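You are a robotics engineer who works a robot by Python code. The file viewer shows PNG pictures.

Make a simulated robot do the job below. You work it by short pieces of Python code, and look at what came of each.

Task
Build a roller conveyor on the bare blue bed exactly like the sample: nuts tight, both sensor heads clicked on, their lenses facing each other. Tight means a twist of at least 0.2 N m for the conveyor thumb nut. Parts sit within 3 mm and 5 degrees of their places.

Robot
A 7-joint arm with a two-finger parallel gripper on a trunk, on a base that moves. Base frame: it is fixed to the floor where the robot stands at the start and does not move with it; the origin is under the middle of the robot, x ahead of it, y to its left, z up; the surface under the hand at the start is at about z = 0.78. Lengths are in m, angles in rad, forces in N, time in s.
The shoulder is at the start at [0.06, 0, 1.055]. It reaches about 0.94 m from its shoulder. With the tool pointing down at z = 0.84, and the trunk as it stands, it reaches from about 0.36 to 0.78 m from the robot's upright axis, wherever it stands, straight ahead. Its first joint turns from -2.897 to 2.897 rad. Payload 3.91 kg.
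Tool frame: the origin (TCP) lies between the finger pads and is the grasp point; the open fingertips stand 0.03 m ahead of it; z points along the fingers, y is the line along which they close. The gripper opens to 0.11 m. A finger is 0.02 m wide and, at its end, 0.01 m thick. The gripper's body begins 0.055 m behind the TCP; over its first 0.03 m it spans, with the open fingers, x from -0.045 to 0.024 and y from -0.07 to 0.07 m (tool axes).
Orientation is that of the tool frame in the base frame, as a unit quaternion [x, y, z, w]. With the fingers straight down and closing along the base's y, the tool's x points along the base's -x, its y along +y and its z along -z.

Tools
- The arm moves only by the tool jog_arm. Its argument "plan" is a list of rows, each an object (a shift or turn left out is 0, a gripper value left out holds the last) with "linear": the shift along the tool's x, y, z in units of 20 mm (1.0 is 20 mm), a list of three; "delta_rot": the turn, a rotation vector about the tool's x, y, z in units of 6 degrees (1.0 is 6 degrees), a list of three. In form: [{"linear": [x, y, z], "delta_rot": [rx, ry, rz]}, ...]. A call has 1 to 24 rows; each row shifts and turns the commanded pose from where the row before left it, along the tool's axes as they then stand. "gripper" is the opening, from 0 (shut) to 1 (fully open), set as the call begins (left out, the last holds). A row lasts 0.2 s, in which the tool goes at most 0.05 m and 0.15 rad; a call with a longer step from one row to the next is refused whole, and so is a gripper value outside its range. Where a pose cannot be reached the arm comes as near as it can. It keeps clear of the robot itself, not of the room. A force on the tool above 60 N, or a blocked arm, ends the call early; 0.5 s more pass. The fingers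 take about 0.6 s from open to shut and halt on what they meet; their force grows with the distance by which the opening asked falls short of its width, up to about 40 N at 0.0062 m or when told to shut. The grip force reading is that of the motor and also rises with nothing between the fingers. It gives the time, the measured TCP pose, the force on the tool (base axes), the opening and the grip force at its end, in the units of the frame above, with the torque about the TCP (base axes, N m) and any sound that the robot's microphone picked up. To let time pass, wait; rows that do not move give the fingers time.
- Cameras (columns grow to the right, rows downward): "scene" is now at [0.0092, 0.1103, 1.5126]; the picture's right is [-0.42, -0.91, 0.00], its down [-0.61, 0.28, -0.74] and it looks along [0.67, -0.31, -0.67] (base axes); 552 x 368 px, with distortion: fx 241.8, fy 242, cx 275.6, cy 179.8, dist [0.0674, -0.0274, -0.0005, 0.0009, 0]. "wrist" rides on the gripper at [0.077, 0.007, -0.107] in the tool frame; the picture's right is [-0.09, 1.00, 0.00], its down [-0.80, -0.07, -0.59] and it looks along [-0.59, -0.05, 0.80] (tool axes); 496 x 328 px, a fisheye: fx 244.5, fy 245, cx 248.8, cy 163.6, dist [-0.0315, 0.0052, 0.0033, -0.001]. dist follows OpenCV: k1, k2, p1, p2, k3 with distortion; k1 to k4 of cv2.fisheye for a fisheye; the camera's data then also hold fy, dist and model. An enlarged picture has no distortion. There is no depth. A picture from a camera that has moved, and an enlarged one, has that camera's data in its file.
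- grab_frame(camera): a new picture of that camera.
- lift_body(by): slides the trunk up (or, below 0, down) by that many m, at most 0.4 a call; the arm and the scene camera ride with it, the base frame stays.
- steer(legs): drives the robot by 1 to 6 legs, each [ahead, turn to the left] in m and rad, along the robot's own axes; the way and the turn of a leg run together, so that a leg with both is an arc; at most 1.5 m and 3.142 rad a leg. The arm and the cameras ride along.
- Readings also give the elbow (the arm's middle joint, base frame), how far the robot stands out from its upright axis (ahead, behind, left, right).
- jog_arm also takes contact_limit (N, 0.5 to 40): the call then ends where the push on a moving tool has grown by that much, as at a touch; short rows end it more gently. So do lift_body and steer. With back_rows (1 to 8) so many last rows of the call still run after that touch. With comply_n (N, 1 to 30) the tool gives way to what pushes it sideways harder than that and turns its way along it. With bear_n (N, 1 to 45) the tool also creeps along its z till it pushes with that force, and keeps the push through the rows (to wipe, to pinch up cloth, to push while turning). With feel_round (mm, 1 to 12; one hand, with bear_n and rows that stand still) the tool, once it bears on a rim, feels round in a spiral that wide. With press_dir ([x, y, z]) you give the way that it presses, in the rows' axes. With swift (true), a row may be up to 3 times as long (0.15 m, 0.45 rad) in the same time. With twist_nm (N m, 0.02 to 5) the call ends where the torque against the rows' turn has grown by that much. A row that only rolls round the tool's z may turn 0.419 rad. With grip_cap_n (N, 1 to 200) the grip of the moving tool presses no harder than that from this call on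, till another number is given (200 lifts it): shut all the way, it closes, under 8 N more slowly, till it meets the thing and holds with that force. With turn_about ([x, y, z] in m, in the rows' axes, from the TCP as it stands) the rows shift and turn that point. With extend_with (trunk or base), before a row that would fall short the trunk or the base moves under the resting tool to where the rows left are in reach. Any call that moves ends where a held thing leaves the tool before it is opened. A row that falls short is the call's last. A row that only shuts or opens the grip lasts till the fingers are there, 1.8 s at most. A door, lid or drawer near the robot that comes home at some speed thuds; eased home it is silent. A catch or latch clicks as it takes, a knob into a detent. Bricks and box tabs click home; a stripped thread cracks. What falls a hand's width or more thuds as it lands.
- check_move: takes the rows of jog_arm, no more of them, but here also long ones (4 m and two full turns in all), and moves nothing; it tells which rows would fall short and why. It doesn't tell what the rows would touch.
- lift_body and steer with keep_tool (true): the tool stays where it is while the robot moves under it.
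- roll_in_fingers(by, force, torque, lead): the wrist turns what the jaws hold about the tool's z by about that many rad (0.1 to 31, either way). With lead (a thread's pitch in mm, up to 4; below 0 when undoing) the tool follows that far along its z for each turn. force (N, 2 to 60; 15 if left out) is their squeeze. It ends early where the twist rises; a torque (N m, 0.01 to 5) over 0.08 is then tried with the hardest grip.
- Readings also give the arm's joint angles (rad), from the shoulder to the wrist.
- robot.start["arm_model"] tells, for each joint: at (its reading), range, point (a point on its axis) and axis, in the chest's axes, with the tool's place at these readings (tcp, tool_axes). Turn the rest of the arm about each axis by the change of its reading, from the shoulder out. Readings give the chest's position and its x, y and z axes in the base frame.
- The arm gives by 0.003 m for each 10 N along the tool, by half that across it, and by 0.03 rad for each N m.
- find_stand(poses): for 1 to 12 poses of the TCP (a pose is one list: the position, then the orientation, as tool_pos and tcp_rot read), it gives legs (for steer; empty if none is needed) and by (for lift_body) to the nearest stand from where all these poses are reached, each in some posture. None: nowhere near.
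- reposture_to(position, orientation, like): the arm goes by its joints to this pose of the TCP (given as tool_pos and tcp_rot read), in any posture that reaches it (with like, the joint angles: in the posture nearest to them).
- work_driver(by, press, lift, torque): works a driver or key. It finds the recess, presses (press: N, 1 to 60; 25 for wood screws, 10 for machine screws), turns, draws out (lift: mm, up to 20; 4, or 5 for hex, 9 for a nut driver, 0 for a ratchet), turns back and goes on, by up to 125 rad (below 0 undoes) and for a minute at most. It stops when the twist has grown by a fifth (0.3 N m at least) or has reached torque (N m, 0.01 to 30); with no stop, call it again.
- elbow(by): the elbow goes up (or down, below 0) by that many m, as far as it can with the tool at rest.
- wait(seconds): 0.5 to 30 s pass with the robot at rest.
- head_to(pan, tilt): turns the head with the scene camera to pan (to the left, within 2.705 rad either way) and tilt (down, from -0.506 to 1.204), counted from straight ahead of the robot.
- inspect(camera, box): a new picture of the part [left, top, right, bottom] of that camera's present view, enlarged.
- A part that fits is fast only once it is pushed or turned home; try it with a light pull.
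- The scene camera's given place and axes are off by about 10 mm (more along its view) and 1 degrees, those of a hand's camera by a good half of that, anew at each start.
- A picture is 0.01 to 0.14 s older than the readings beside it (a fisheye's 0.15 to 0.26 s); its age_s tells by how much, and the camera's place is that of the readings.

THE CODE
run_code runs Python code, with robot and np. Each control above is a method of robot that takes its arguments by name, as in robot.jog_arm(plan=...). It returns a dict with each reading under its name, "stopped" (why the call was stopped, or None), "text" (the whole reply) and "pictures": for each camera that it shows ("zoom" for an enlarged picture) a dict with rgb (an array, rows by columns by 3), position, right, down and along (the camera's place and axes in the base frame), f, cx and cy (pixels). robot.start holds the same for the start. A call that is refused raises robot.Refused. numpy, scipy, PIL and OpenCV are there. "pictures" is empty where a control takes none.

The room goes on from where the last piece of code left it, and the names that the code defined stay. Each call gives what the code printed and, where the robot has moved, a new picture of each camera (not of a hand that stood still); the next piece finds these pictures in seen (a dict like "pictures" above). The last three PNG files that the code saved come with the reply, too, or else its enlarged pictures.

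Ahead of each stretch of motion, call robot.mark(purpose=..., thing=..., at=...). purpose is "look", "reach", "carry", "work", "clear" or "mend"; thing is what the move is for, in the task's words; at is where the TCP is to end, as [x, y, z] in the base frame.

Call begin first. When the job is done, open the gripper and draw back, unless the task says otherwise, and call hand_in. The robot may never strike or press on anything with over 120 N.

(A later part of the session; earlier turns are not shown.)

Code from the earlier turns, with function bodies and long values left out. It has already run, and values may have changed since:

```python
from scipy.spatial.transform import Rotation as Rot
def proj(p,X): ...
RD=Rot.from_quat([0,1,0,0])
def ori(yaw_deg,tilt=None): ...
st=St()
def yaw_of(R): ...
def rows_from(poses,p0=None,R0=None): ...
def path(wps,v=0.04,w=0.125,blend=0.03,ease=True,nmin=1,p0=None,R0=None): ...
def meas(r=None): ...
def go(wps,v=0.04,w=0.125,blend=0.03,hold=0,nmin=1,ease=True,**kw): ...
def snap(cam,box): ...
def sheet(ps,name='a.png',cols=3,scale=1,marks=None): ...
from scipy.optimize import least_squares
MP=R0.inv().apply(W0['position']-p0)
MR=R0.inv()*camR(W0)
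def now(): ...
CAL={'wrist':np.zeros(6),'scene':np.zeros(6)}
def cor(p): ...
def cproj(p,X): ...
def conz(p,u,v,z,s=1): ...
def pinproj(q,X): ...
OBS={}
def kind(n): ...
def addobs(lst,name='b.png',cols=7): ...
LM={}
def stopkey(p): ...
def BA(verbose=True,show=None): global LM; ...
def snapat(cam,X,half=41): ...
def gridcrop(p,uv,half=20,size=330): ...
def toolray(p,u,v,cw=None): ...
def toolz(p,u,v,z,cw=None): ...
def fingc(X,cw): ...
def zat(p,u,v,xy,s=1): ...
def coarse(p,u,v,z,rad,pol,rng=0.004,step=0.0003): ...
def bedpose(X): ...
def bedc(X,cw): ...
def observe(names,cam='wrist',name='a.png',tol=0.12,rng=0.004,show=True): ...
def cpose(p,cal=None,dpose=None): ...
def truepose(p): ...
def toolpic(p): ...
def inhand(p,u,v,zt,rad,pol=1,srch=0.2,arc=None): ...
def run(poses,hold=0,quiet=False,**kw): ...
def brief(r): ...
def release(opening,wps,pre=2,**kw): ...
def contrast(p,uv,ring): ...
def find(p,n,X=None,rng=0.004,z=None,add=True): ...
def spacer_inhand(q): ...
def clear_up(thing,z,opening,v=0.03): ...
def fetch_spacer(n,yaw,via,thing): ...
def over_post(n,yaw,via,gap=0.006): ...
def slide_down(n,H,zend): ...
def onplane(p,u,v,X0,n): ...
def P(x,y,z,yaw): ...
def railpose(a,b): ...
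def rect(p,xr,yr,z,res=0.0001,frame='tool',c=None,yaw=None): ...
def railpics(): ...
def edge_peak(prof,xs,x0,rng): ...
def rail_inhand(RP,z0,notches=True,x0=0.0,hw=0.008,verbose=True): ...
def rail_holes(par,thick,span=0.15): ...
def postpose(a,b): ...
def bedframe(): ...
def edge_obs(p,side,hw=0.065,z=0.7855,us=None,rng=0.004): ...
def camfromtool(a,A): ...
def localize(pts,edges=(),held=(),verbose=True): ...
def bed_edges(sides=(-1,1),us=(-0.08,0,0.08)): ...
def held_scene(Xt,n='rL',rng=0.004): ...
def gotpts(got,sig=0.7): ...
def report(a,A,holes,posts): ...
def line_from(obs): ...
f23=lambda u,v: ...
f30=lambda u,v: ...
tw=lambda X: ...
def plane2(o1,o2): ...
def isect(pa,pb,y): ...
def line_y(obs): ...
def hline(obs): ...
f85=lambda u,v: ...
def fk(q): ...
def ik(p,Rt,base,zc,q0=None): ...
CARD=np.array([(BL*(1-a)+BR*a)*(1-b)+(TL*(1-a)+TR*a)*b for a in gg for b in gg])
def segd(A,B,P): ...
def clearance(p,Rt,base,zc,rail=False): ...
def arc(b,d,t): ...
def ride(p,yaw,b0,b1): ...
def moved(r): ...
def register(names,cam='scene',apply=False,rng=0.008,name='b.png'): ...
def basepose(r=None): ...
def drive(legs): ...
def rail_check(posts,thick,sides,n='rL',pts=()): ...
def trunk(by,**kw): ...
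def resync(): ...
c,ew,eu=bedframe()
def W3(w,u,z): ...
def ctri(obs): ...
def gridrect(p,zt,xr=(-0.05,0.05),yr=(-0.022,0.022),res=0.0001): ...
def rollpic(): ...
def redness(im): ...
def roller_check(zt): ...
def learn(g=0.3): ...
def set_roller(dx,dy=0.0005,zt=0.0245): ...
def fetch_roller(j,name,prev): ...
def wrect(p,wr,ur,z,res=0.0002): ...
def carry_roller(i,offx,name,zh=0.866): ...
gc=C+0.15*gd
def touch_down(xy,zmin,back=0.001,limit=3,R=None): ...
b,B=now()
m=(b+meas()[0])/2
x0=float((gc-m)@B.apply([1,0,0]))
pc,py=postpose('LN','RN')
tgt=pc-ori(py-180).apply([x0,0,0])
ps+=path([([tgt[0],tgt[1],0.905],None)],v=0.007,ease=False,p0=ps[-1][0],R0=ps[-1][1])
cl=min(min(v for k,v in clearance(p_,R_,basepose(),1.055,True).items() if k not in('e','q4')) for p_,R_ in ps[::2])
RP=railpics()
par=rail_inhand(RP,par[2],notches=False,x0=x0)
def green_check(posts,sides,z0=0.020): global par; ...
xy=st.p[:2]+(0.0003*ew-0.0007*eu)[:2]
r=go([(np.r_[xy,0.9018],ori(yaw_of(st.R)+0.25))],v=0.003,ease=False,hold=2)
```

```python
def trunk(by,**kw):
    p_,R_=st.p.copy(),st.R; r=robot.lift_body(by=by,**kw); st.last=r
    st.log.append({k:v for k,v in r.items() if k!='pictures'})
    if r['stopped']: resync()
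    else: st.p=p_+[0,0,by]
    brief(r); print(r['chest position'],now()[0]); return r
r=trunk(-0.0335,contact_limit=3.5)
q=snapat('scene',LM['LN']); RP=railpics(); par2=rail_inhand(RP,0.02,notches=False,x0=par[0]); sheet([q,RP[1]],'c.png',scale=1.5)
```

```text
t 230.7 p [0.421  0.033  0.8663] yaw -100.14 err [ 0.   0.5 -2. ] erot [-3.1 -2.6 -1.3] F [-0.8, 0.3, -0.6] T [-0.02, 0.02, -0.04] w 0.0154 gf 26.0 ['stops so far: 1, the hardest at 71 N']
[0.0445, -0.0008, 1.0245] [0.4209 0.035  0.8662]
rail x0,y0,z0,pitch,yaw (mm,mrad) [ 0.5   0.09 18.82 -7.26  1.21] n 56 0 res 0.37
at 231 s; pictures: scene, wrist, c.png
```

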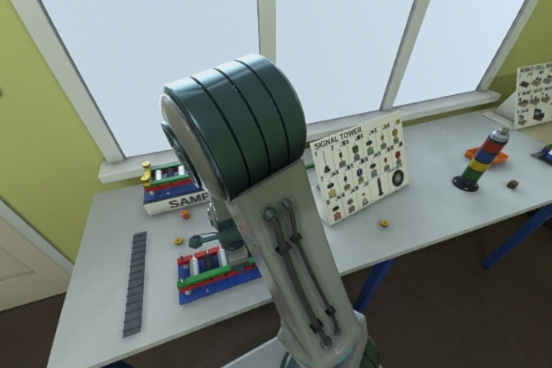

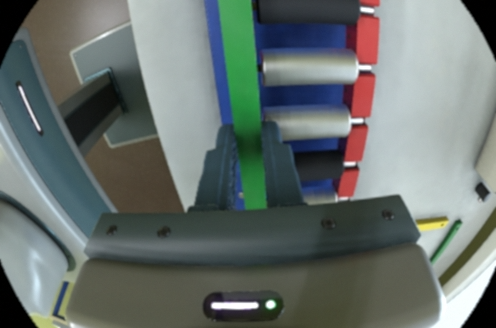

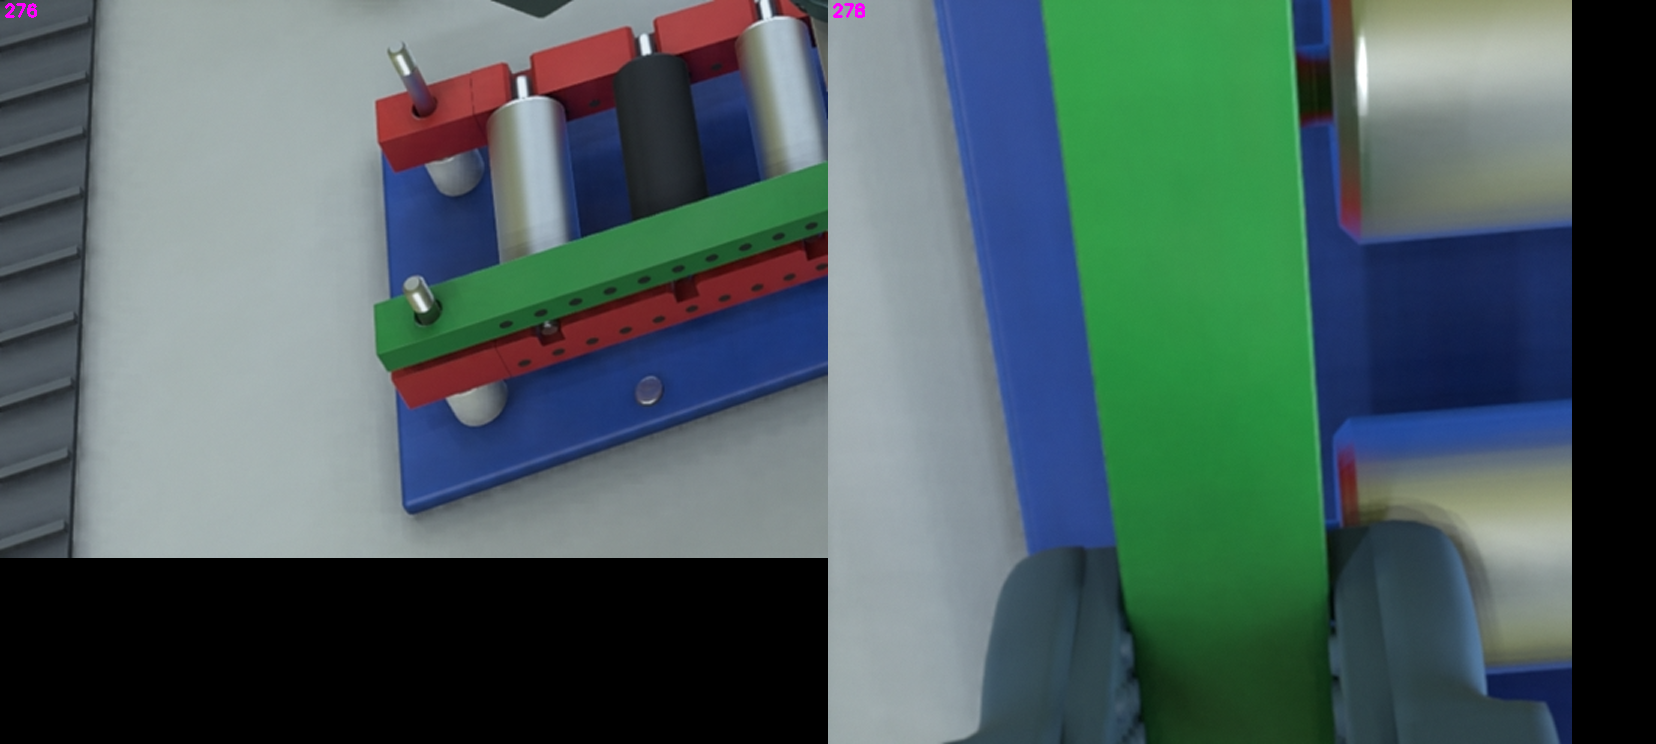

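```python
robot.mark(purpose='clear',thing='first green rail',at=[float(st.p[0]),float(st.p[1]),1.0])
r=go([(st.p,None)],hold=2,gripper=0.27)
gc,gy=railpose('g2L','g2R'); print(gc,gy)
for d,t in ((0.09,-0.16),(0.11,-0.2),(0.13,-0.23)):
    bb=arc(basepose(),d,t); print(d,bb,clearance([gc[0],gc[1],0.81],ori(gy-180),bb,1.164,True))
    for f in (0,1):
        b_=arc(basepose(),d*f,t*f); p,y=ride([0.55,0.02,1.0],-90,basepose(),b_); print('   ',p,y,clearance(p,ori(y),b_,1.164))
```

```text
t 231.4 p [0.4214 0.0322 0.8669] yaw -100.14 err [ 0.4 -0.3 -1.4] erot [-3.1 -2.6 -1.3] F [0.1, 1.0, -0.1] T [0.02, 0.03, -0.02] w 0.0296 gf 0.0 ['mean force: [0.0, -0.02, 0.1]', 'stops so far: 1, the hardest at 71 N']
[ 0.7345 -0.4282  0.7901] 83.37994107864063
0.09 [ 0.1332 -0.0148 -0.236 ] {'e': 0.0, 'q4': 0.9, 'upper': 0.124, 'fore': 0.015, 'wrist': 0.087, 'cam': 0.169, 'body': 0.104, 'rail': 0.227}
    [0.55 0.02 1.  ] -90.0 {'e': 0.0, 'q4': 2.036, 'upper': 0.483, 'fore': 0.305, 'wrist': 0.261, 'cam': 0.382, 'body': 0.277}
    [ 0.6357 -0.0748  1.    ] -99.16732472209317 {'e': 0.0, 'q4': 2.036, 'upper': 0.403, 'fore': 0.227, 'wrist': 0.171, 'cam': 0.294, 'body': 0.188}
0.11 [ 0.1525 -0.02   -0.276 ] {'e': 0.0, 'q4': 1.04, 'upper': 0.137, 'fore': 0.026, 'wrist': 0.087, 'cam': 0.169, 'body': 0.104, 'rail': 0.227}
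    [0.55 0.02 1.  ] -90.0 {'e': 0.0, 'q4': 2.036, 'upper': 0.483, 'fore': 0.305, 'wrist': 0.261, 'cam': 0.382, 'body': 0.277}
    [ 0.6522 -0.1001  1.    ] -101.45915590261646 {'e': 0.0, 'q4': 2.036, 'upper': 0.385, 'fore': 0.211, 'wrist': 0.152, 'cam': 0.275, 'body': 0.167}
0.13 [ 0.1718 -0.0254 -0.306 ] {'e': 0.0, 'q4': 1.159, 'upper': 0.149, 'fore': 0.035, 'wrist': 0.087, 'cam': 0.169, 'body': 0.104, 'rail': 0.227}
    [0.55 0.02 1.  ] -90.0 {'e': 0.0, 'q4': 2.036, 'upper': 0.483, 'fore': 0.305, 'wrist': 0.261, 'cam': 0.382, 'body': 0.277}
    [ 0.6688 -0.1204  1.    ] -103.17802928800893 {'e': 0.0, 'q4': 2.036, 'upper': 0.368, 'fore': 0.201, 'wrist': 0.139, 'cam': 0.262, 'body': 0.152}
at 231 s; pictures: scene, wrist
```

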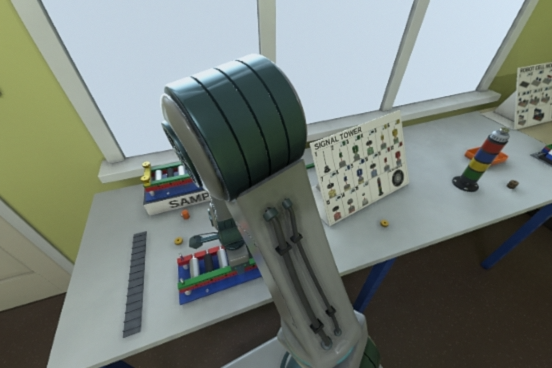

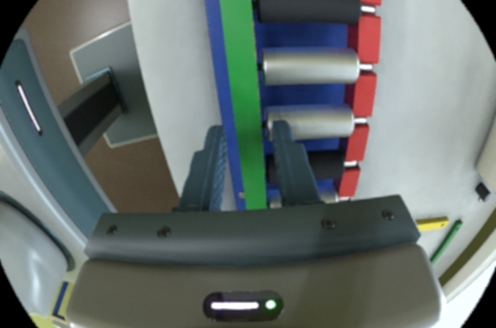

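```python
r=trunk(min(0.14,st.last['trunk travel left (down, up)'][1]))
q=snapat('scene',LM['LN']); qw=snap('wrist',[180,0,380,200]); sheet([q,qw],'c.png',scale=1.5)
robot.mark(purpose='reach',thing='second green rail',at=[float(gc[0]),float(gc[1]),0.81])
r=go([([0.56,0.05,1.005],ori(-82))])
drive([[0.16,-0.29]])
bb=basepose(); print(bb,clearance([gc[0],gc[1],0.81],ori(gy-180),bb,1.164,True))
ps=path([([0.735,-0.24,1.0],ori(gy-180)),([0.74,-0.37,0.98],None),([gc[0],gc[1],0.94],None),([gc[0],gc[1],0.87],None)],v=0.035,blend=0.04)
for p_,R_ in ps[::2]: print(p_,clearance(p_,R_,bb,1.164))
```

```text
t 233.7 p [0.4214 0.0331 1.0061] yaw -100.23 err [ 0.4  0.6 -2.2] erot [-2.8  0.2 -2.8] F [-0.1, -0.5, 0.2] T [0.01, 0.05, 0.0] w 0.0296 gf 0.1 ['stops so far: 1, the hardest at 71 N']
[0.0452, -0.002, 1.1622] [0.4205 0.033  1.0055]
t 235.1 p [0.5629 0.0495 1.0036] yaw -81.97 err [ 2.9 -0.5 -1.4] erot [-1.5  1.3  0.5] F [0.3, -0.2, 0.6] T [0.04, -0.04, 0.01] w 0.0296 gf 0.2 ['stops so far: 1, the hardest at 71 N']
t 237.0 p [ 0.7162 -0.1339  1.003 ] yaw -98.76 err [0.6 0.8 1.2] erot [-3.1 -1.5  1. ] F [-0.6, 0.1, 0.4] T [-0.02, 0.0, -0.02] w 0.0296 gf 0.0 ['stops so far: 1, the hardest at 71 N']
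[0.2056, -0.0394, -0.37] [0.2058, -0.0361, 1.1623] [-0.607, 0.003]
ridden [ 0.714  -0.1335  1.005 ] -98.62485961689248 read [ 0.7156 -0.1347  1.0018] -98.81721402527988
[ 0.2058 -0.0361 -0.3661] {'e': 0.0, 'q4': 1.343, 'upper': 0.167, 'fore': 0.048, 'wrist': 0.087, 'cam': 0.169, 'body': 0.104, 'rail': 0.227}
[ 0.7183 -0.1524  1.0028] {'e': 0.0, 'q4': 1.966, 'upper': 0.335, 'fore': 0.203, 'wrist': 0.14, 'cam': 0.257, 'body': 0.133}
[ 0.7307 -0.2193  1.0004] {'e': 0.0, 'q4': 1.86, 'upper': 0.324, 'fore': 0.177, 'wrist': 0.107, 'cam': 0.213, 'body': 0.084}
[ 0.7368 -0.2865  0.9928] {'e': 0.0, 'q4': 1.743, 'upper': 0.308, 'fore': 0.161, 'wrist': 0.091, 'cam': 0.175, 'body': 0.053}
[ 0.7392 -0.3536  0.9817] {'e': 0.0, 'q4': 1.605, 'upper': 0.287, 'fore': 0.153, 'wrist': 0.091, 'cam': 0.15, 'body': 0.049}
[ 0.736  -0.4125  0.9492] {'e': 0.0, 'q4': 1.471, 'upper': 0.256, 'fore': 0.127, 'wrist': 0.087, 'cam': 0.136, 'body': 0.043}
[ 0.7345 -0.4282  0.8853] {'e': 0.0, 'q4': 1.411, 'upper': 0.217, 'fore': 0.087, 'wrist': 0.085, 'cam': 0.138, 'body': 0.066}
at 237 s; pictures: scene, wrist, c.png
```

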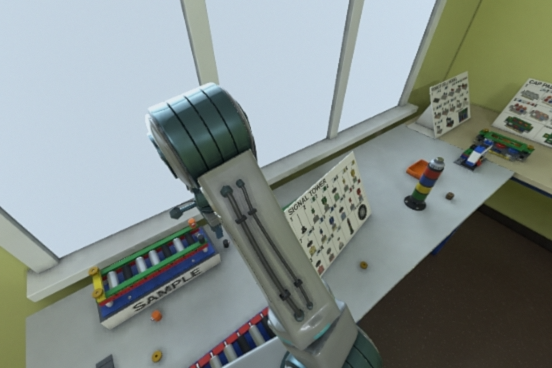

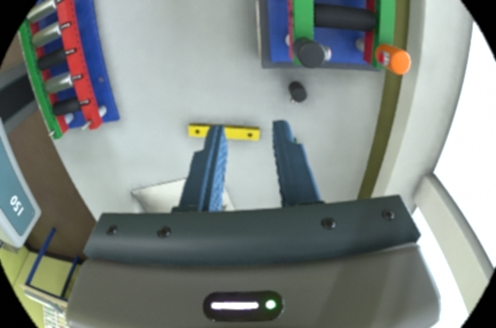

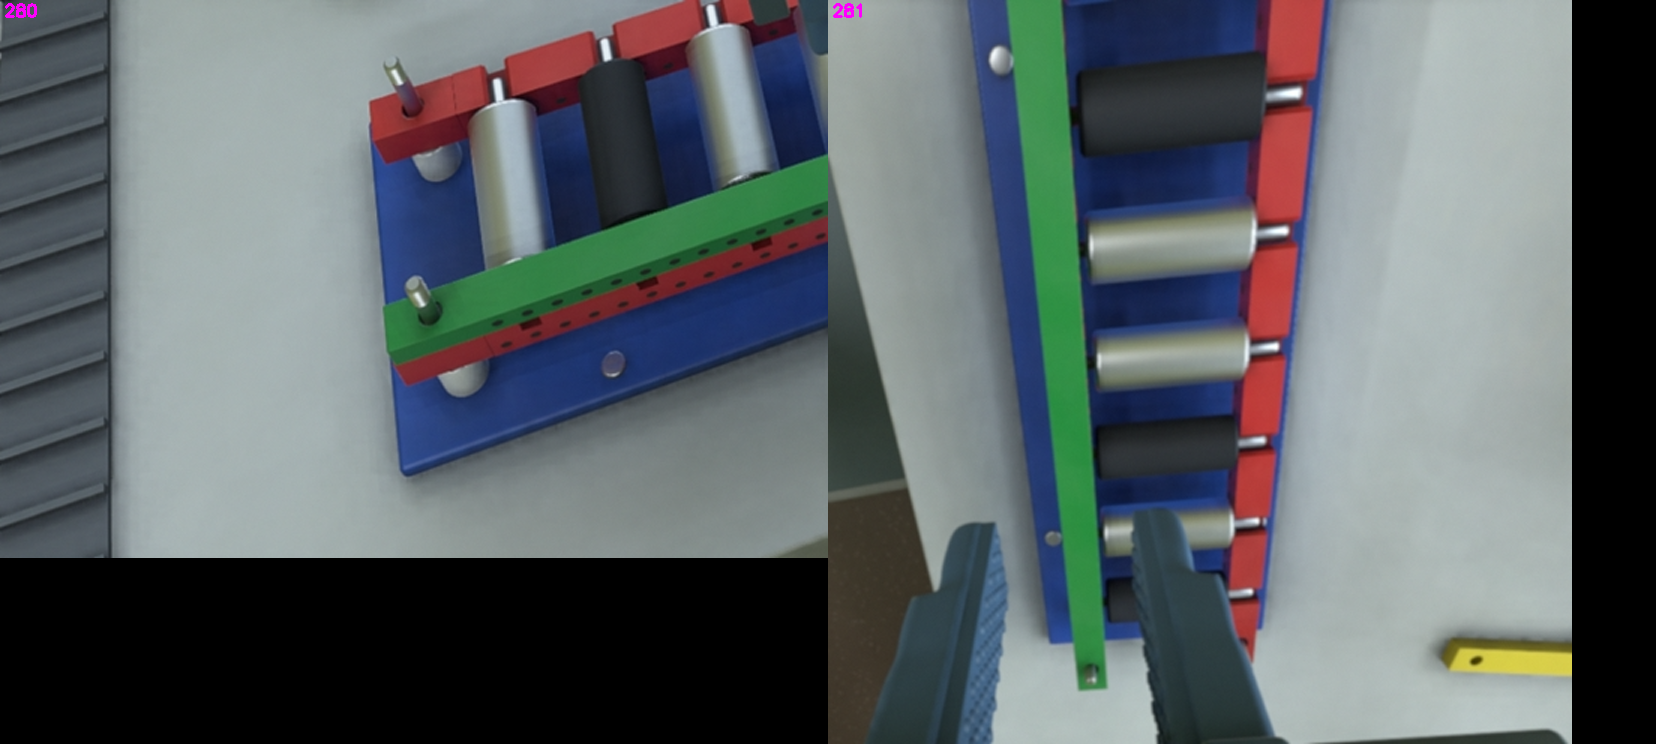

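```python
ps=path([([0.755,-0.25,1.0],ori(gy-180)),([0.755,-0.385,0.95],None),([gc[0],gc[1],0.895],None),([gc[0],gc[1],0.85],None)],v=0.033,blend=0.04)
r=run(ps,hold=2); learn(0.4)
def realclear():
    q=np.array(st.last['joint angles']); J,t,R=fk(q); bb=basepose(); o=np.array(st.last['chest position']); B=Rot.from_euler('z',bb[2]); J=B.apply(J)+o
    print('q',q,'elbow',J[3],'wrist',J[5],'axis to card: upper %.3f fore %.3f'%(segd(J[1],J[3],CARD),segd(J[3],J[5],CARD)))
realclear()
RP=railpics(); b,B=now(); par=rail_inhand(RP,b[2]-0.7901,notches=False,x0=0)
s1=snap('scene',[235,140,365,227]); sheet([s1,gridrect(RP[1],b[2]-0.7901,(-0.03,0.045),(-0.014,0.014),0.00015)],'a.png',scale=1.6)
```

```text
t 240.1 p [ 0.7366 -0.4331  0.8523] yaw -96.73 err [ 2.1 -4.9  2.3] erot [ 0.2  2.8 -2. ] F [0.6, 0.0, -0.3] T [-0.04, 0.02, -0.02] w 0.0296 gf 0.0 ['mean force: [-0.1, -0.03, -0.33]', 'stops so far: 1, the hardest at 71 N']
q [ 0.168  1.103 -0.215  1.368  0.293  0.703  0.827] elbow [ 0.5639 -0.2467  1.3008] wrist [ 0.737  -0.4325  1.057 ] axis to card: upper 0.262 fore 0.134
rail x0,y0,z0,pitch,yaw (mm,mrad) [ 0.   -1.71 62.21  8.43  0.41] n 60 0 res 0.53
at 240 s; pictures: scene, wrist, a.png
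```

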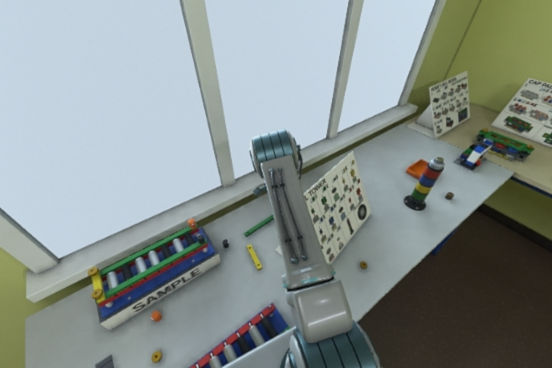

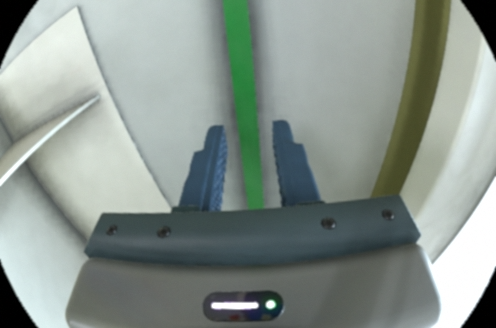

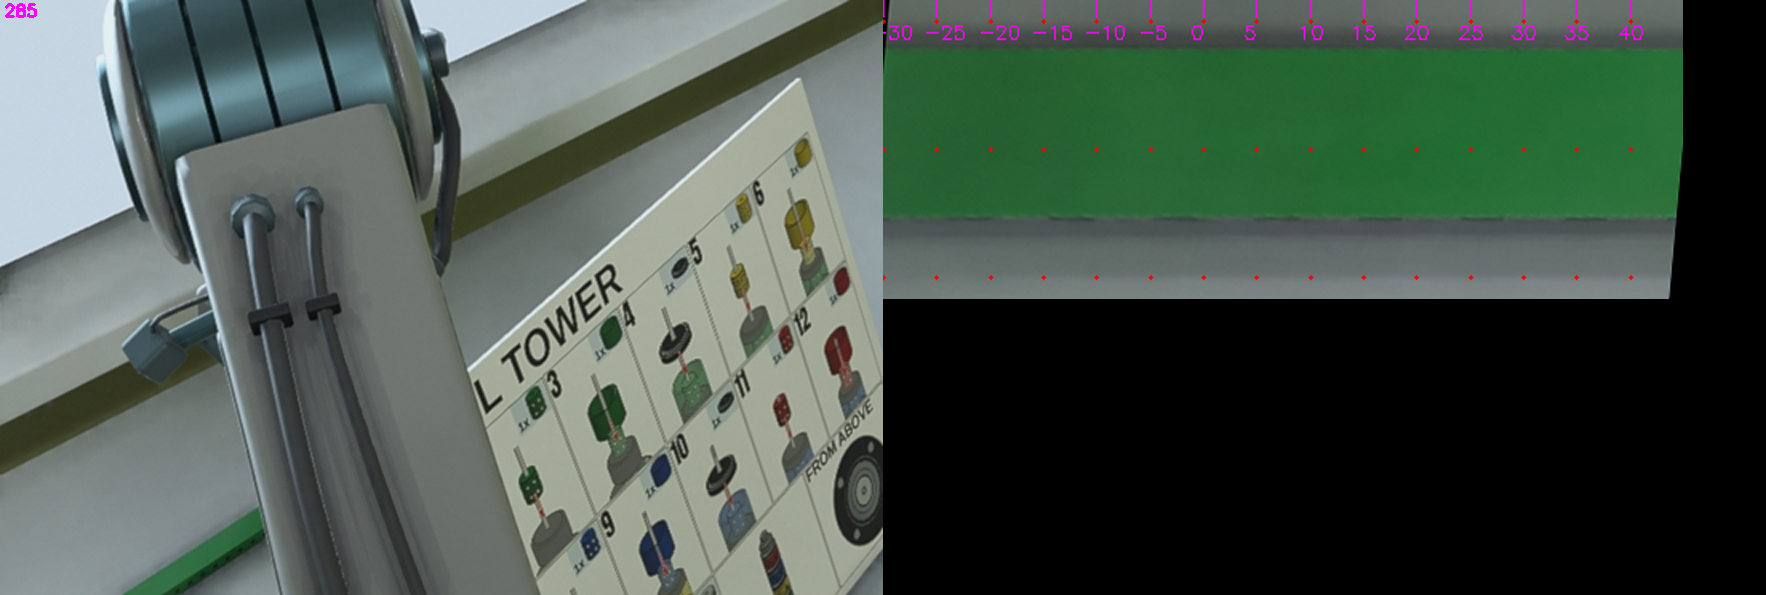

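```python
m=(b+meas()[0])/2; dxm=float((gc-m)@B.apply([1,0,0])); print(dxm)
xy=st.p[:2]+st.R.apply([0.8*dxm,0.8*par[1],0])[:2]
r=go([(np.r_[xy,0.832],ori(gy-180)),(np.r_[xy,0.818],None)],v=0.012,blend=0)
r=touch_down(xy,0.803); realclear()
r=go([(st.p,None)],hold=3,gripper=0.0,grip_cap_n=30); assert 0.013<r['gripper_width']<0.0175
RP=railpics(); b,B=now(); m=(b+meas()[0])/2; x0=float((gc-m)@B.apply([1,0,0])); print(m,x0); par=rail_inhand(RP,0.021,notches=False,x0=x0)
assert par[2]<0.0225
robot.mark(purpose='carry',thing='second green rail onto the far posts',at=[0.4996,0.0195,0.866])
r=go([(st.p+[0,0,0.025],None)],v=0.012,hold=2)
RP=railpics(); par=rail_inhand(RP,par[2],notches=False,x0=x0); sheet(RP[1:2])
```

```text
0.004327672344551251
t 241.4 p [ 0.7343 -0.4267  0.8176] yaw -96.65 err [-0.1 -0.3 -0.4] erot [-1.3  1.5 -0.5] F [-0.1, 0.9, -1.2] T [0.0, -0.02, 0.01] w 0.0296 gf 0.1 ['stops so far: 1, the hardest at 71 N']
t 243.3 p [ 0.7358 -0.4268  0.8119] yaw -96.65 err [ 1.4 -0.4  0.5] erot [-1.3  1.5 -0.5] F [0.5, -0.1, -0.3] T [-0.02, 0.01, 0.01] w 0.0296 gf 0.1 ['a touch in row 5; it went on from row 6', 'stops so far: 1, the hardest at 71 N']
q [ 0.169  1.178 -0.201  1.347  0.305  0.649  0.826] elbow [ 0.5721 -0.2512  1.2736] wrist [ 0.7364 -0.4262  1.0161] axis to card: upper 0.237 fore 0.115
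t 244.6 p [ 0.7358 -0.4269  0.8118] yaw -96.65 err [ 1.4 -0.5  0.4] erot [-1.3  1.5 -0.5] F [-0.6, 0.4, 0.7] T [0.01, 0.03, 0.06] w 0.0154 gf 24.1 ['mean force: [-0.15, 0.09, 0.31]', 'stops so far: 1, the hardest at 71 N']
[ 0.7357 -0.4266  0.8114] -0.0016410530993145993
rail x0,y0,z0,pitch,yaw (mm,mrad) [-1.64 -0.06 21.26  2.42  0.37] n 54 0 res 0.33
t 245.9 p [ 0.7356 -0.4264  0.8358] yaw -96.73 err [ 1.2 -0.  -0.6] erot [ 0.2  2.8 -2. ] F [-0.2, 0.1, -1.3] T [-0.02, -0.03, 0.02] w 0.0154 gf 24.4 ['mean force: [-0.08, -0.32, -1.26]', 'stops so far: 1, the hardest at 71 N']
rail x0,y0,z0,pitch,yaw (mm,mrad) [-1.64 -0.07 21.85  3.01  0.25] n 56 0 res 0.23
at 246 s; pictures: scene, wrist, a.png
```

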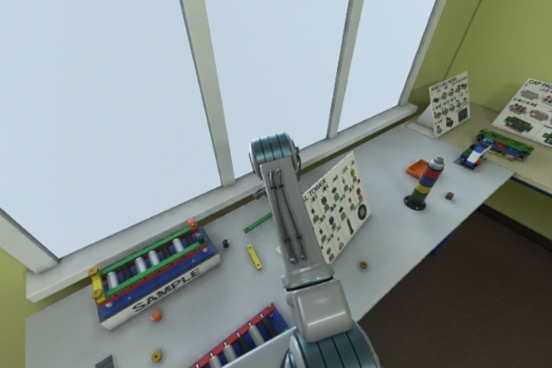

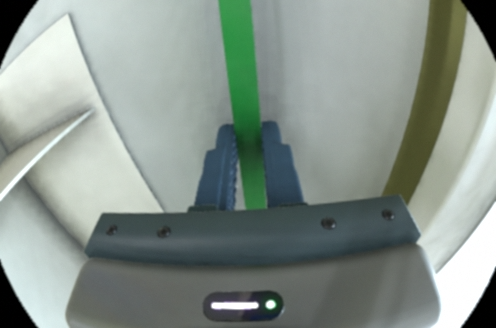

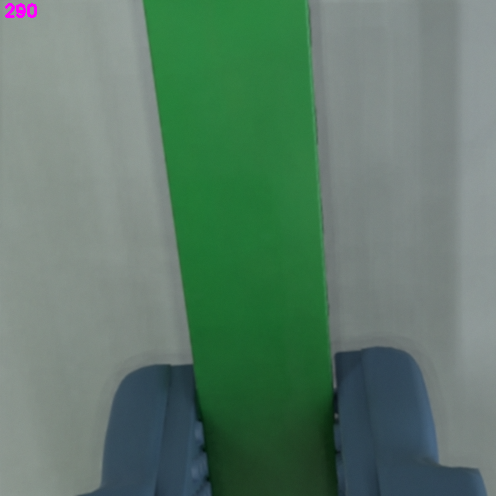

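```python
ps=path([([0.745,-0.425,0.89],None),([0.76,-0.38,0.99],None),([0.755,-0.22,0.995],None),([0.68,-0.06,0.995],ori(-110))],v=0.028,blend=0.04)
cl=min(min(v for k,v in clearance(p_,R_,basepose(),1.164,True).items() if k not in('e','q4')) for p_,R_ in ps[::2]); print(len(ps),cl); assert cl>0.04
r=run(ps); assert not r['stopped']
drive([[-0.16,0.29]])
assert st.last['gripper_width']>0.013
pc,py=postpose('LF','RF'); tgt=pc-ori(py-180).apply([x0,0,0]); print(basepose())
ps=path([([tgt[0],tgt[1],0.93],ori(py-180+0.1))],v=0.025)
ps+=path([([tgt[0],tgt[1],0.9045],None)],v=0.007,ease=False,p0=ps[-1][0],R0=ps[-1][1])
r=run(ps,hold=2); assert not r['stopped']; print(st.last['joint angles'])
D=green_check(['LF','RF'],(-1,1),z0=0.0205)
```

```text
19 0.061
t 250.2 p [ 0.6779 -0.0607  0.9953] yaw -110.04 err [-2.1 -0.7  0.3] erot [-2.3  3.3 -0.8] F [0.3, -1.1, -1.4] T [0.03, -0.02, 0.0] w 0.0154 gf 24.8 ['stops so far: 1, the hardest at 71 N']
t 252.2 p [0.5134 0.1117 0.9945] yaw -93.24 err [ 0.2  0.2 -0.3] erot [ 0.   1.7 -0.2] F [0.3, -0.6, -1.3] T [0.01, -0.01, -0.02] w 0.0154 gf 25.0 ['stops so far: 1, the hardest at 71 N']
[0.0551, -0.0073, -0.076] [0.0523, -0.0037, 1.1622] [-0.607, 0.003]
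ridden [0.513  0.1103 0.995 ] -93.25491000260638 read [0.5132 0.1115 0.9948] -93.22784199881961
[ 0.0523 -0.0037 -0.0753]
t 254.8 p [0.4993 0.0214 0.9041] yaw -99.82 err [-0.6  0.3 -0.4] erot [-3.8  4.6  6.8] F [-0.1, -0.3, -1.0] T [0.0, 0.01, 0.0] w 0.0154 gf 24.4 ['mean force: [-0.11, 0.06, -1.58]', 'stops so far: 1, the hardest at 71 N']
[-0.33, 0.674, -0.204, 2.225, 0.457, 0.283, 1.398]
rail x0,y0,z0,pitch,yaw (mm,mrad) [ -1.64   0.34  17.05 -50.08   6.09] n 56 0 res 1.15
true-read [-0.4  0.1 -0.   0.   0.3  0.2] sd [0.33 0.79 0.8  2.   1.95 1.97] cost 0.2 n 0 2 0 true-cmd [-0.7  0.7  0.4] [-2.5  0.4  3.9]
hole r 0.003651887775196618
left hole in tool [ 0.1491 -0.0008  0.0205] model [0.1484 0.0013 0.0205]
LF post-hole: across 0.43 along -1.23 dz -8.3
RF post-hole: across 0.56 along -1.22 dz -23.0
at 255 s; pictures: scene, wrist, c.png
```

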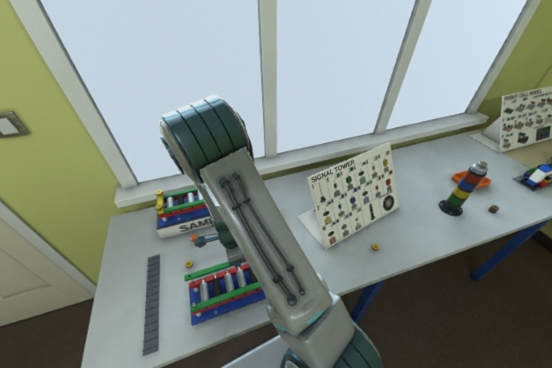

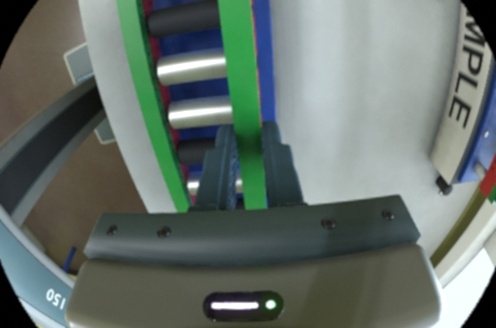

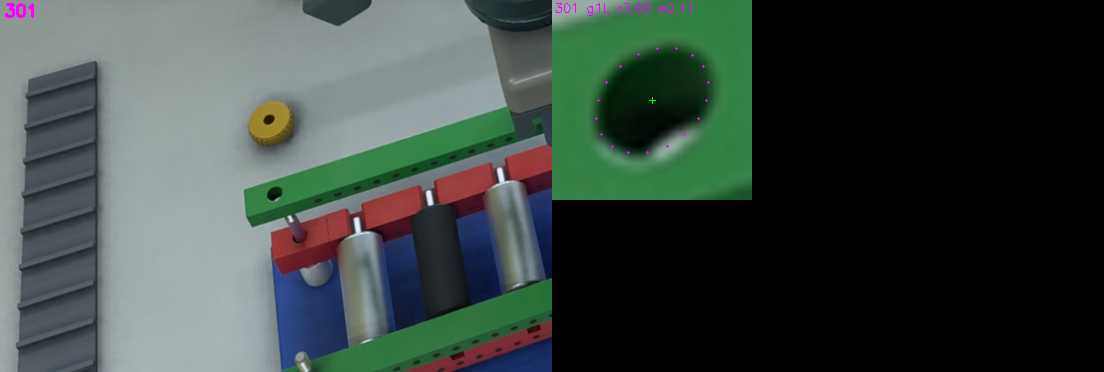

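```python
def green_edges(RP,z0):
    out=[]
    for p in RP:
        im,xs,ys=rect(p,(-0.055,0.082),(-0.014,0.014),z0); f=im.astype(float); g=(f[...,1]-np.maximum(f[...,0],f[...,2])); ok=np.convolve((im.sum(2)>0).all(0),np.ones(41),'same')>40.5
        for x in np.arange(-0.052,0.08,0.004):
            i=np.argmin(abs(xs-x))
            if not ok[i] or -0.03<x<0.02: continue
            pr=g[:,i-8:i+9].mean(1); lev=np.median(pr[100:180])*0.5
            for sgn in (-1,1):
                if sgn>0 and x<0: continue
                k=140
                while 0<k<279 and pr[k]>lev: k+=sgn
                y=ys[k]-sgn*0.0001*(lev-pr[k])/(pr[k-sgn]-pr[k]+1e-9); out.append((x,y,sgn))
    o=np.array(out); s=least_squares(lambda q:(o[:,1]-q[0]-q[1]*o[:,0]-q[2]*o[:,2])*1e4,[0,0,0.008],loss='soft_l1',f_scale=0.5,x_scale=1e-3); print('y0,yaw,halfwidth',s.x*1000,np.median(abs(s.fun)).round(2)); return s.x
def bed_edges(sides=(-1,1),us=(-0.08,-0.03,0.03,0.08),rng=0.0025):
    out=[]
    for side in sides:
        for u in us:
            p=snapat('wrist',c+u*eu+side*0.065*ew+[0,0,0.7855],half=45)
            if p is None: continue
            out+=[(p,uv,side) for uv,_ in edge_obs(p,side,rng=rng)]
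    return out
def green_check(posts,sides,z0=0.020):
    y0,yw,_=green_edges(railpics(),z0); pr=np.array([x0,y0,z0,0,yw])
    E=bed_edges(sides=sides)
    a,A=localize([],E); Xt=rail_holes(pr,0)[1]; hs,r_,im=held_scene(Xt,'g1L',rng=0.005); print('hole r',r_)
    zt=(a+A.apply(Xt))[2]; Cw=conz(hs[0],*hs[1],zt); loc=A.inv().apply(Cw-a); print('left hole in tool',loc,'model',Xt)
    pr[0]=loc[0]-0.15; sheet([hs[0],im],'c.png')
    return report(a,A,rail_holes(pr,0.011)[::-1],posts)
D=green_check(['LF','RF'],(1,),z0=0.0205)
register(['nutL','nutR','LN','scrLN'],name='b.png');
```

```text
y0,yaw,halfwidth [-0.0452  0.7705  7.9389] 0.29
true-read [-0.4  0.1 -0.  -0.   0.3  0.8] sd [0.28 0.79 0.8  1.99 1.94 0.96] cost 0.8 n 0 31 0 true-cmd [-0.7  0.7  0.4] [-2.5  0.3  4.5]
hole r 0.003649048621223604
left hole in tool [ 0.1491 -0.0008  0.0205] model [0.1484 0.0001 0.0205]
LF post-hole: across 1.62 along -1.21 dz -8.3
RF post-hole: across -0.01 along -1.20 dz -23.0
nutL [-0.3 -0.9  0. ]
nutR [-0.1  0.   0. ]
scrLN [-0.1  0.2  0. ]
turn mrad -0.3940092385755137 shift [-0.1761 -0.2112] res 0.634358947076745
at 255 s; pictures: c.png, b.png
```

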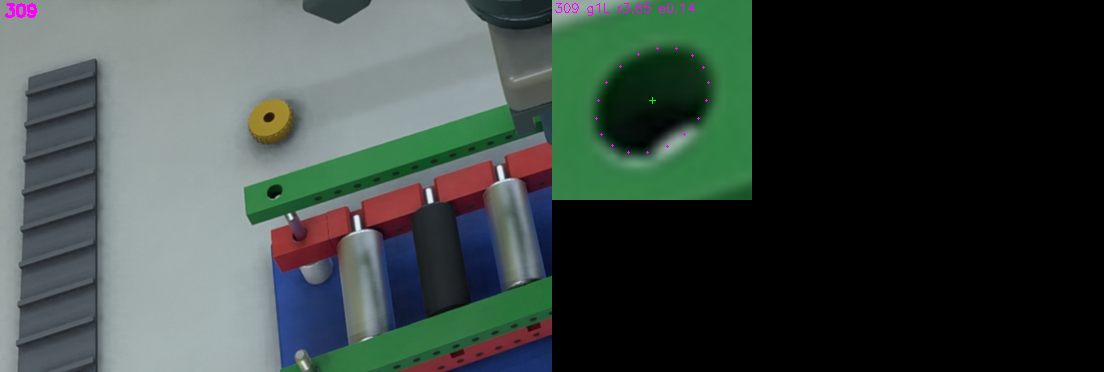

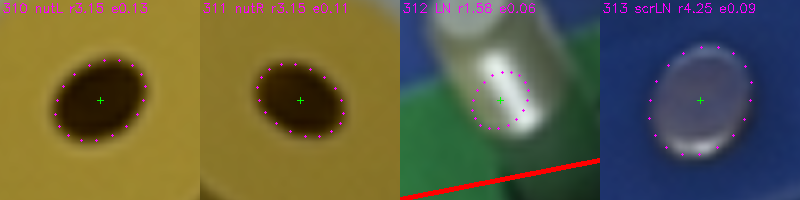

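```python
xy=st.p[:2]+0.75*(0.0008*ew-0.0013*eu)[:2]
r=go([(np.r_[xy,st.p[2]-0.003],ori(yaw_of(st.R)-0.22))],v=0.003,ease=False,hold=2)
D=green_check(['LF','RF'],(1,),z0=0.021)
```

```text
t 255.7 p [0.4997 0.0193 0.9004] yaw -100.30 err [-0.6 -0.7 -1.1] erot [-1.3  1.5  2.2] F [0.1, 0.5, -1.2] T [0.06, 0.04, -0.03] w 0.0154 gf 24.8 ['mean force: [0.14, 0.16, -1.55]', 'stops so far: 1, the hardest at 71 N']
y0,yaw,halfwidth [-0.0707  0.6794  7.9511] 0.28
true-read [ 0.1 -0.   0.  -0.  -0.1  0.1] sd [0.29 0.79 0.8  2.   1.92 1.74] cost 0.0 n 0 4 0 true-cmd [-0.4 -0.3 -1.7] [-2.7  2.3  0.3]
hole r 0.003678543791188666
left hole in tool [0.1492 0.0009 0.021 ] model [0.1484 0.     0.021 ]
LF post-hole: across -0.53 along 0.52 dz -2.6
RF post-hole: across 0.20 along 0.53 dz -17.5
at 256 s; pictures: scene, wrist, c.png
```

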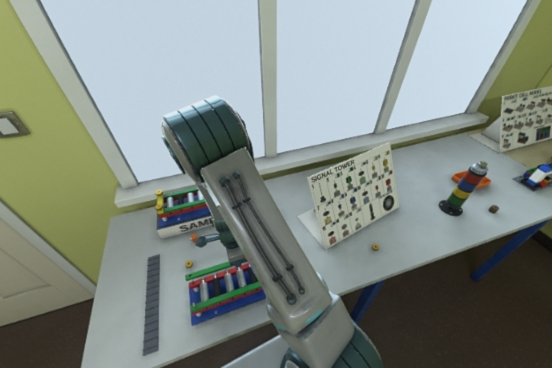

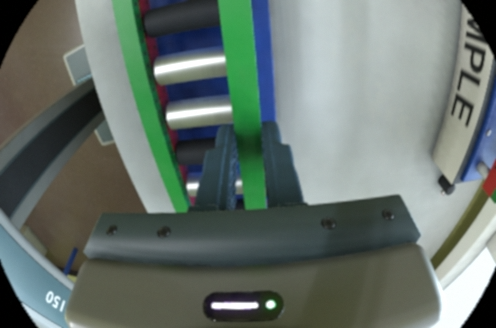

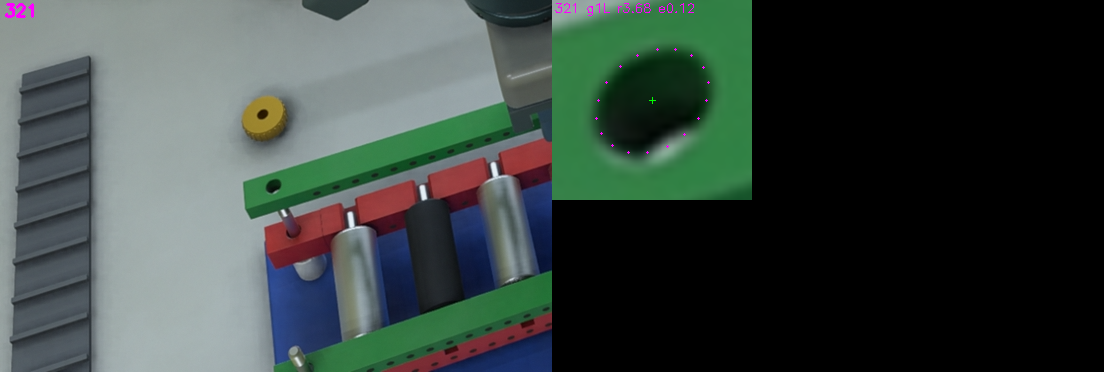

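```python
r=trunk(-0.034,contact_limit=3.5)
q=snapat('scene',LM['LF']); RP=railpics(); green_edges(RP,0.021); sheet([q,RP[1]],'c.png',scale=1.3)
```

```text
t 258.3 p [0.5014 0.0187 0.8671] yaw -100.30 err [ 1.1 -1.3 -0.4] erot [-1.3  1.5  2.2] F [-0.3, -0.4, -1.1] T [0.01, -0.02, 0.0] w 0.0154 gf 25.1 ['stops so far: 1, the hardest at 71 N']
[0.0541, -0.0025, 1.1283] [0.501  0.0209 0.8682]
y0,yaw,halfwidth [-0.0167 -0.3323  7.9847] 0.33
at 258 s; pictures: scene, wrist, c.png
```

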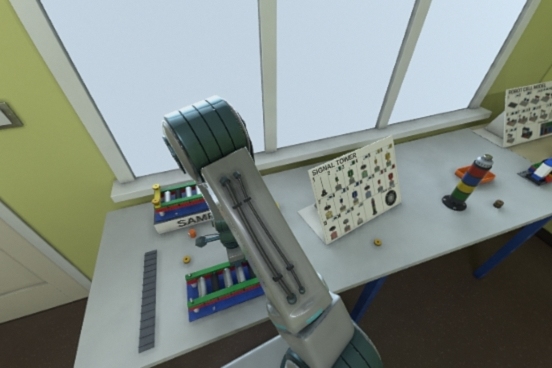

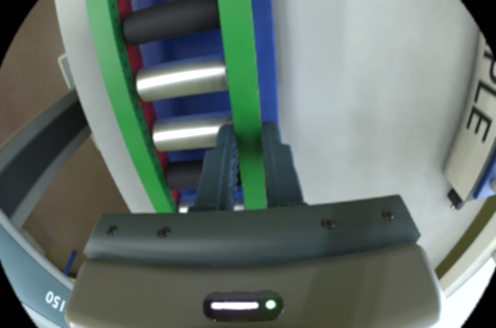

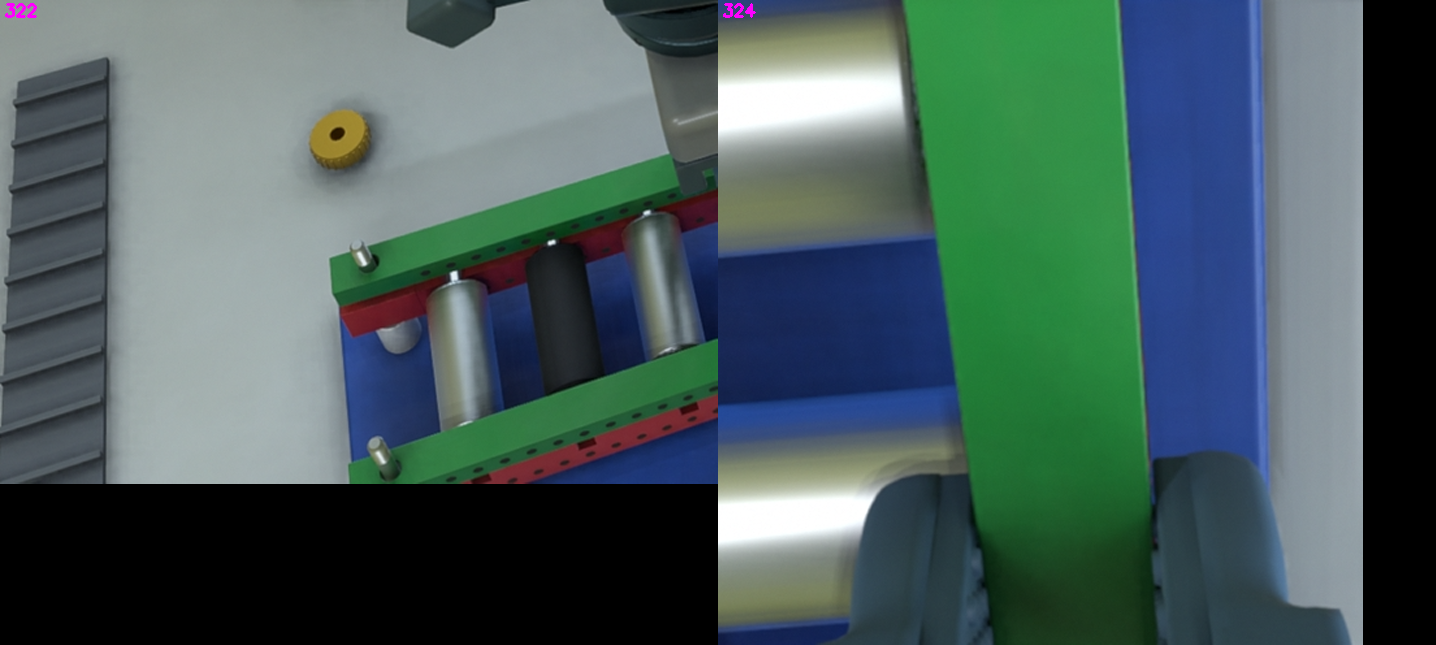

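```python
robot.mark(purpose='clear',thing='second green rail',at=[float(st.p[0]),float(st.p[1]),0.90])
release(0.29,[(np.r_[st.p[:2],0.90],None)],v=0.025,pre=3); learn(0.3)
qw=snap('wrist',[130,0,330,200]); sheet([qw],'c.png',scale=1.5)
yc,yy=railpose('y2','y1'); print(yc,yy)
robot.mark(purpose='reach',thing='yellow bar',at=[float(yc[0]),float(yc[1]),0.811])
ps=path([([0.57,-0.07,0.915],ori(-70)),([yc[0],yc[1],0.885],ori(yy)),([yc[0],yc[1],0.845],None)],v=0.035,blend=0.04)
cl=min(min(v for k,v in clearance(p_,R_,basepose(),1.128).items() if k not in('e','q4')) for p_,R_ in ps[::2]+[(np.r_[yc[:2],0.81],ori(yy))]); print(len(ps),cl,clearance(np.r_[yc[:2],0.81],ori(yy),basepose(),1.128)); assert cl>0.025
r=run(ps,hold=2); learn(0.3); realclear()
def bar_holes(zt,guess=0.0):
    out=[];ims=[]
    for s in (1,-1):
        X=np.array([guess+s*0.04,0,zt]); u,v=proj(toolpic(dict(st.wp)),RD.apply(X)); u=np.clip(u,41,455); v=np.clip(v,41,287); p=snap('wrist',[u-41,v-41,u+41,v+41]); t=toolpic(p)
        uv=coarse(t,*pinproj(t,RD.apply(X))[0],-zt,0.00375,1,0.005); C,r_,im=inhand(p,*uv,zt,0.00375,1,0.25); out.append(C); ims.append(im)
    o=MP+MR.apply(CAL['wrist'][:3]); k=0.08/np.linalg.norm(out[0]-out[1]); out=[o+(C-o)*k for C in out]; sheet(ims,'b.png'); print('holes in tool',out[0]*1000,out[1]*1000); return out
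b,B=now(); HH=bar_holes(b[2]-0.7901)
```

```text
t 260.0 p [0.4995 0.0221 0.8988] yaw -100.30 err [-0.8  2.1 -1.2] erot [-2.8  0.3  2.2] F [0.8, 0.1, 0.0] T [0.0, 0.02, 0.02] w 0.0316 gf 0.0 ['stops so far: 1, the hardest at 71 N']
[ 0.6552 -0.2245  0.7899] -18.4577286755037
14 0.032 {'e': 0.0, 'q4': 1.463, 'upper': 0.254, 'fore': 0.042, 'wrist': 0.046, 'cam': 0.091, 'body': 0.075}
t 263.4 p [ 0.6565 -0.2236  0.8448] yaw -18.53 err [ 1.3  0.9 -0.2] erot [-2.3 -1.7 -1.2] F [-0.4, 0.1, 0.2] T [0.04, -0.02, 0.03] w 0.0316 gf 0.0 ['mean force: [0.29, -0.27, -0.69]', 'stops so far: 1, the hardest at 71 N']
q [ 0.342  1.     0.063  1.482 -0.091  0.661  0.014] elbow [ 0.4256 -0.1427  1.302 ] wrist [ 0.6575 -0.2217  1.0492] axis to card: upper 0.345 fore 0.109
holes in tool [40.574  -2.0496 54.7185] [-39.426   -1.9568  54.7185]
at 263 s; pictures: scene, wrist, c.png, b.png
```

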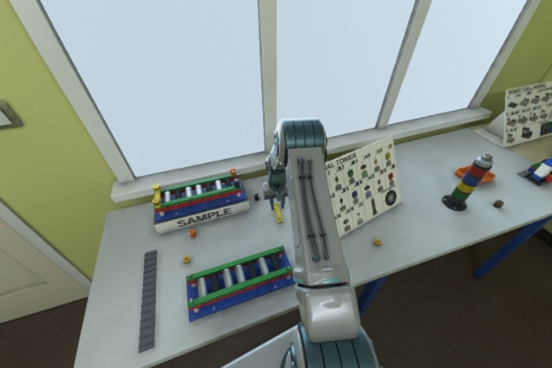

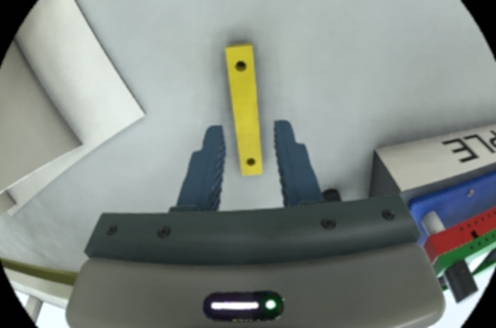

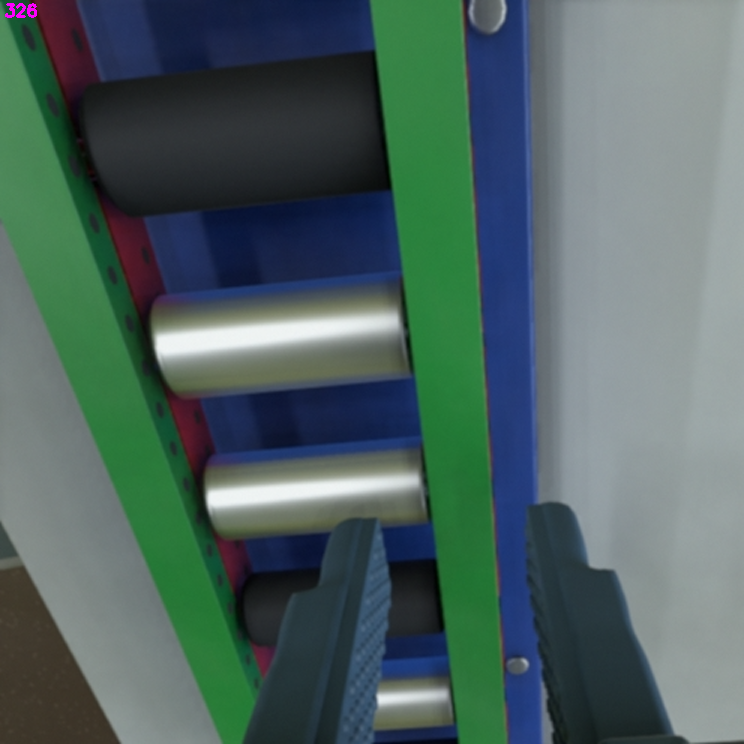

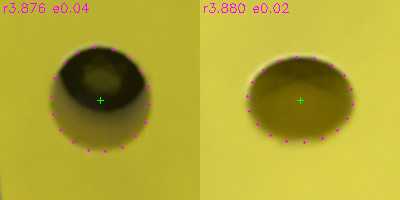

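```python
r=trunk(-0.0335)
r=go([(st.p+st.R.apply([0.0003,-0.0015,0]),None)],hold=3,gripper=0.0,grip_cap_n=28); assert 0.013<r['gripper_width']<0.0175
now(); HH=bar_holes(0.021); assert HH[0][2]<0.0235
bc,by=postpose('LF','LN'); hc=(HH[0]+HH[1])/2; tgt=bc-ori(by).apply([hc[0],hc[1],0]); print(bc,by)
robot.mark(purpose='carry',thing='yellow bar onto the threaded posts',at=[float(tgt[0]),float(tgt[1]),0.873])
ps=path([(np.r_[st.p[:2],0.86],None),([0.62,-0.10,0.915],None),([tgt[0],tgt[1],0.925],ori(by))],v=0.03,blend=0.04)
ps+=path([([tgt[0],tgt[1],0.9045],None)],v=0.007,ease=False,p0=ps[-1][0],R0=ps[-1][1])
r=run(ps,hold=2); assert not r['stopped']
now(); HH=bar_holes(HH[0][2])
got=observe(['scrLN','scrRN','nutL'],name='c.png',rng=0.005); pts=gotpts(got); print(got)
for k in got: del OBS[k]
q=snap('wrist',[180,20,320,200]); sheet([q],'a.png',scale=1.5)
```

```text
t 264.4 p [ 0.6569 -0.2219  0.8136] yaw -18.64 err [1.3 2.1 2.3] erot [-1.5 -1.5 -2.5] F [-0.2, -0.3, 0.1] T [-0.04, 0.01, 0.01] w 0.0316 gf 0.1 ['stops so far: 1, the hardest at 71 N']
[0.0527, -0.0025, 1.0946] [ 0.6554 -0.2219  0.8119]
t 265.3 p [ 0.6554 -0.2256  0.8124] yaw -18.64 err [ 0.6 -0.2  1.1] erot [-1.5 -1.5 -2.5] F [0.4, -0.2, 1.2] T [0.04, -0.01, -0.01] w 0.017 gf 24.8 ['mean force: [-0.05, 0.04, 0.46]', 'stops so far: 1, the hardest at 71 N']
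holes in tool [40.3324  0.1274 21.3148] [-39.6671  -0.1511  21.3148]
[0.4871 0.1742 0.8647] -10.269692645550036
t 270.0 p [0.4875 0.1747 0.9043] yaw -10.33 err [ 0.1  0.6 -0.2] erot [ 0. -0. -1.] F [0.1, 0.5, -0.7] T [-0.02, -0.02, -0.01] w 0.017 gf 24.5 ['mean force: [0.46, 0.14, 0.01]', 'stops so far: 1, the hardest at 71 N']
holes in tool [40.3996  0.0325 21.2748] [-39.6001  -0.1759  21.2748]
[(333, 'scrLN'), (334, 'scrRN')]
at 270 s; pictures: scene, wrist, b.png, c.png, a.png
```

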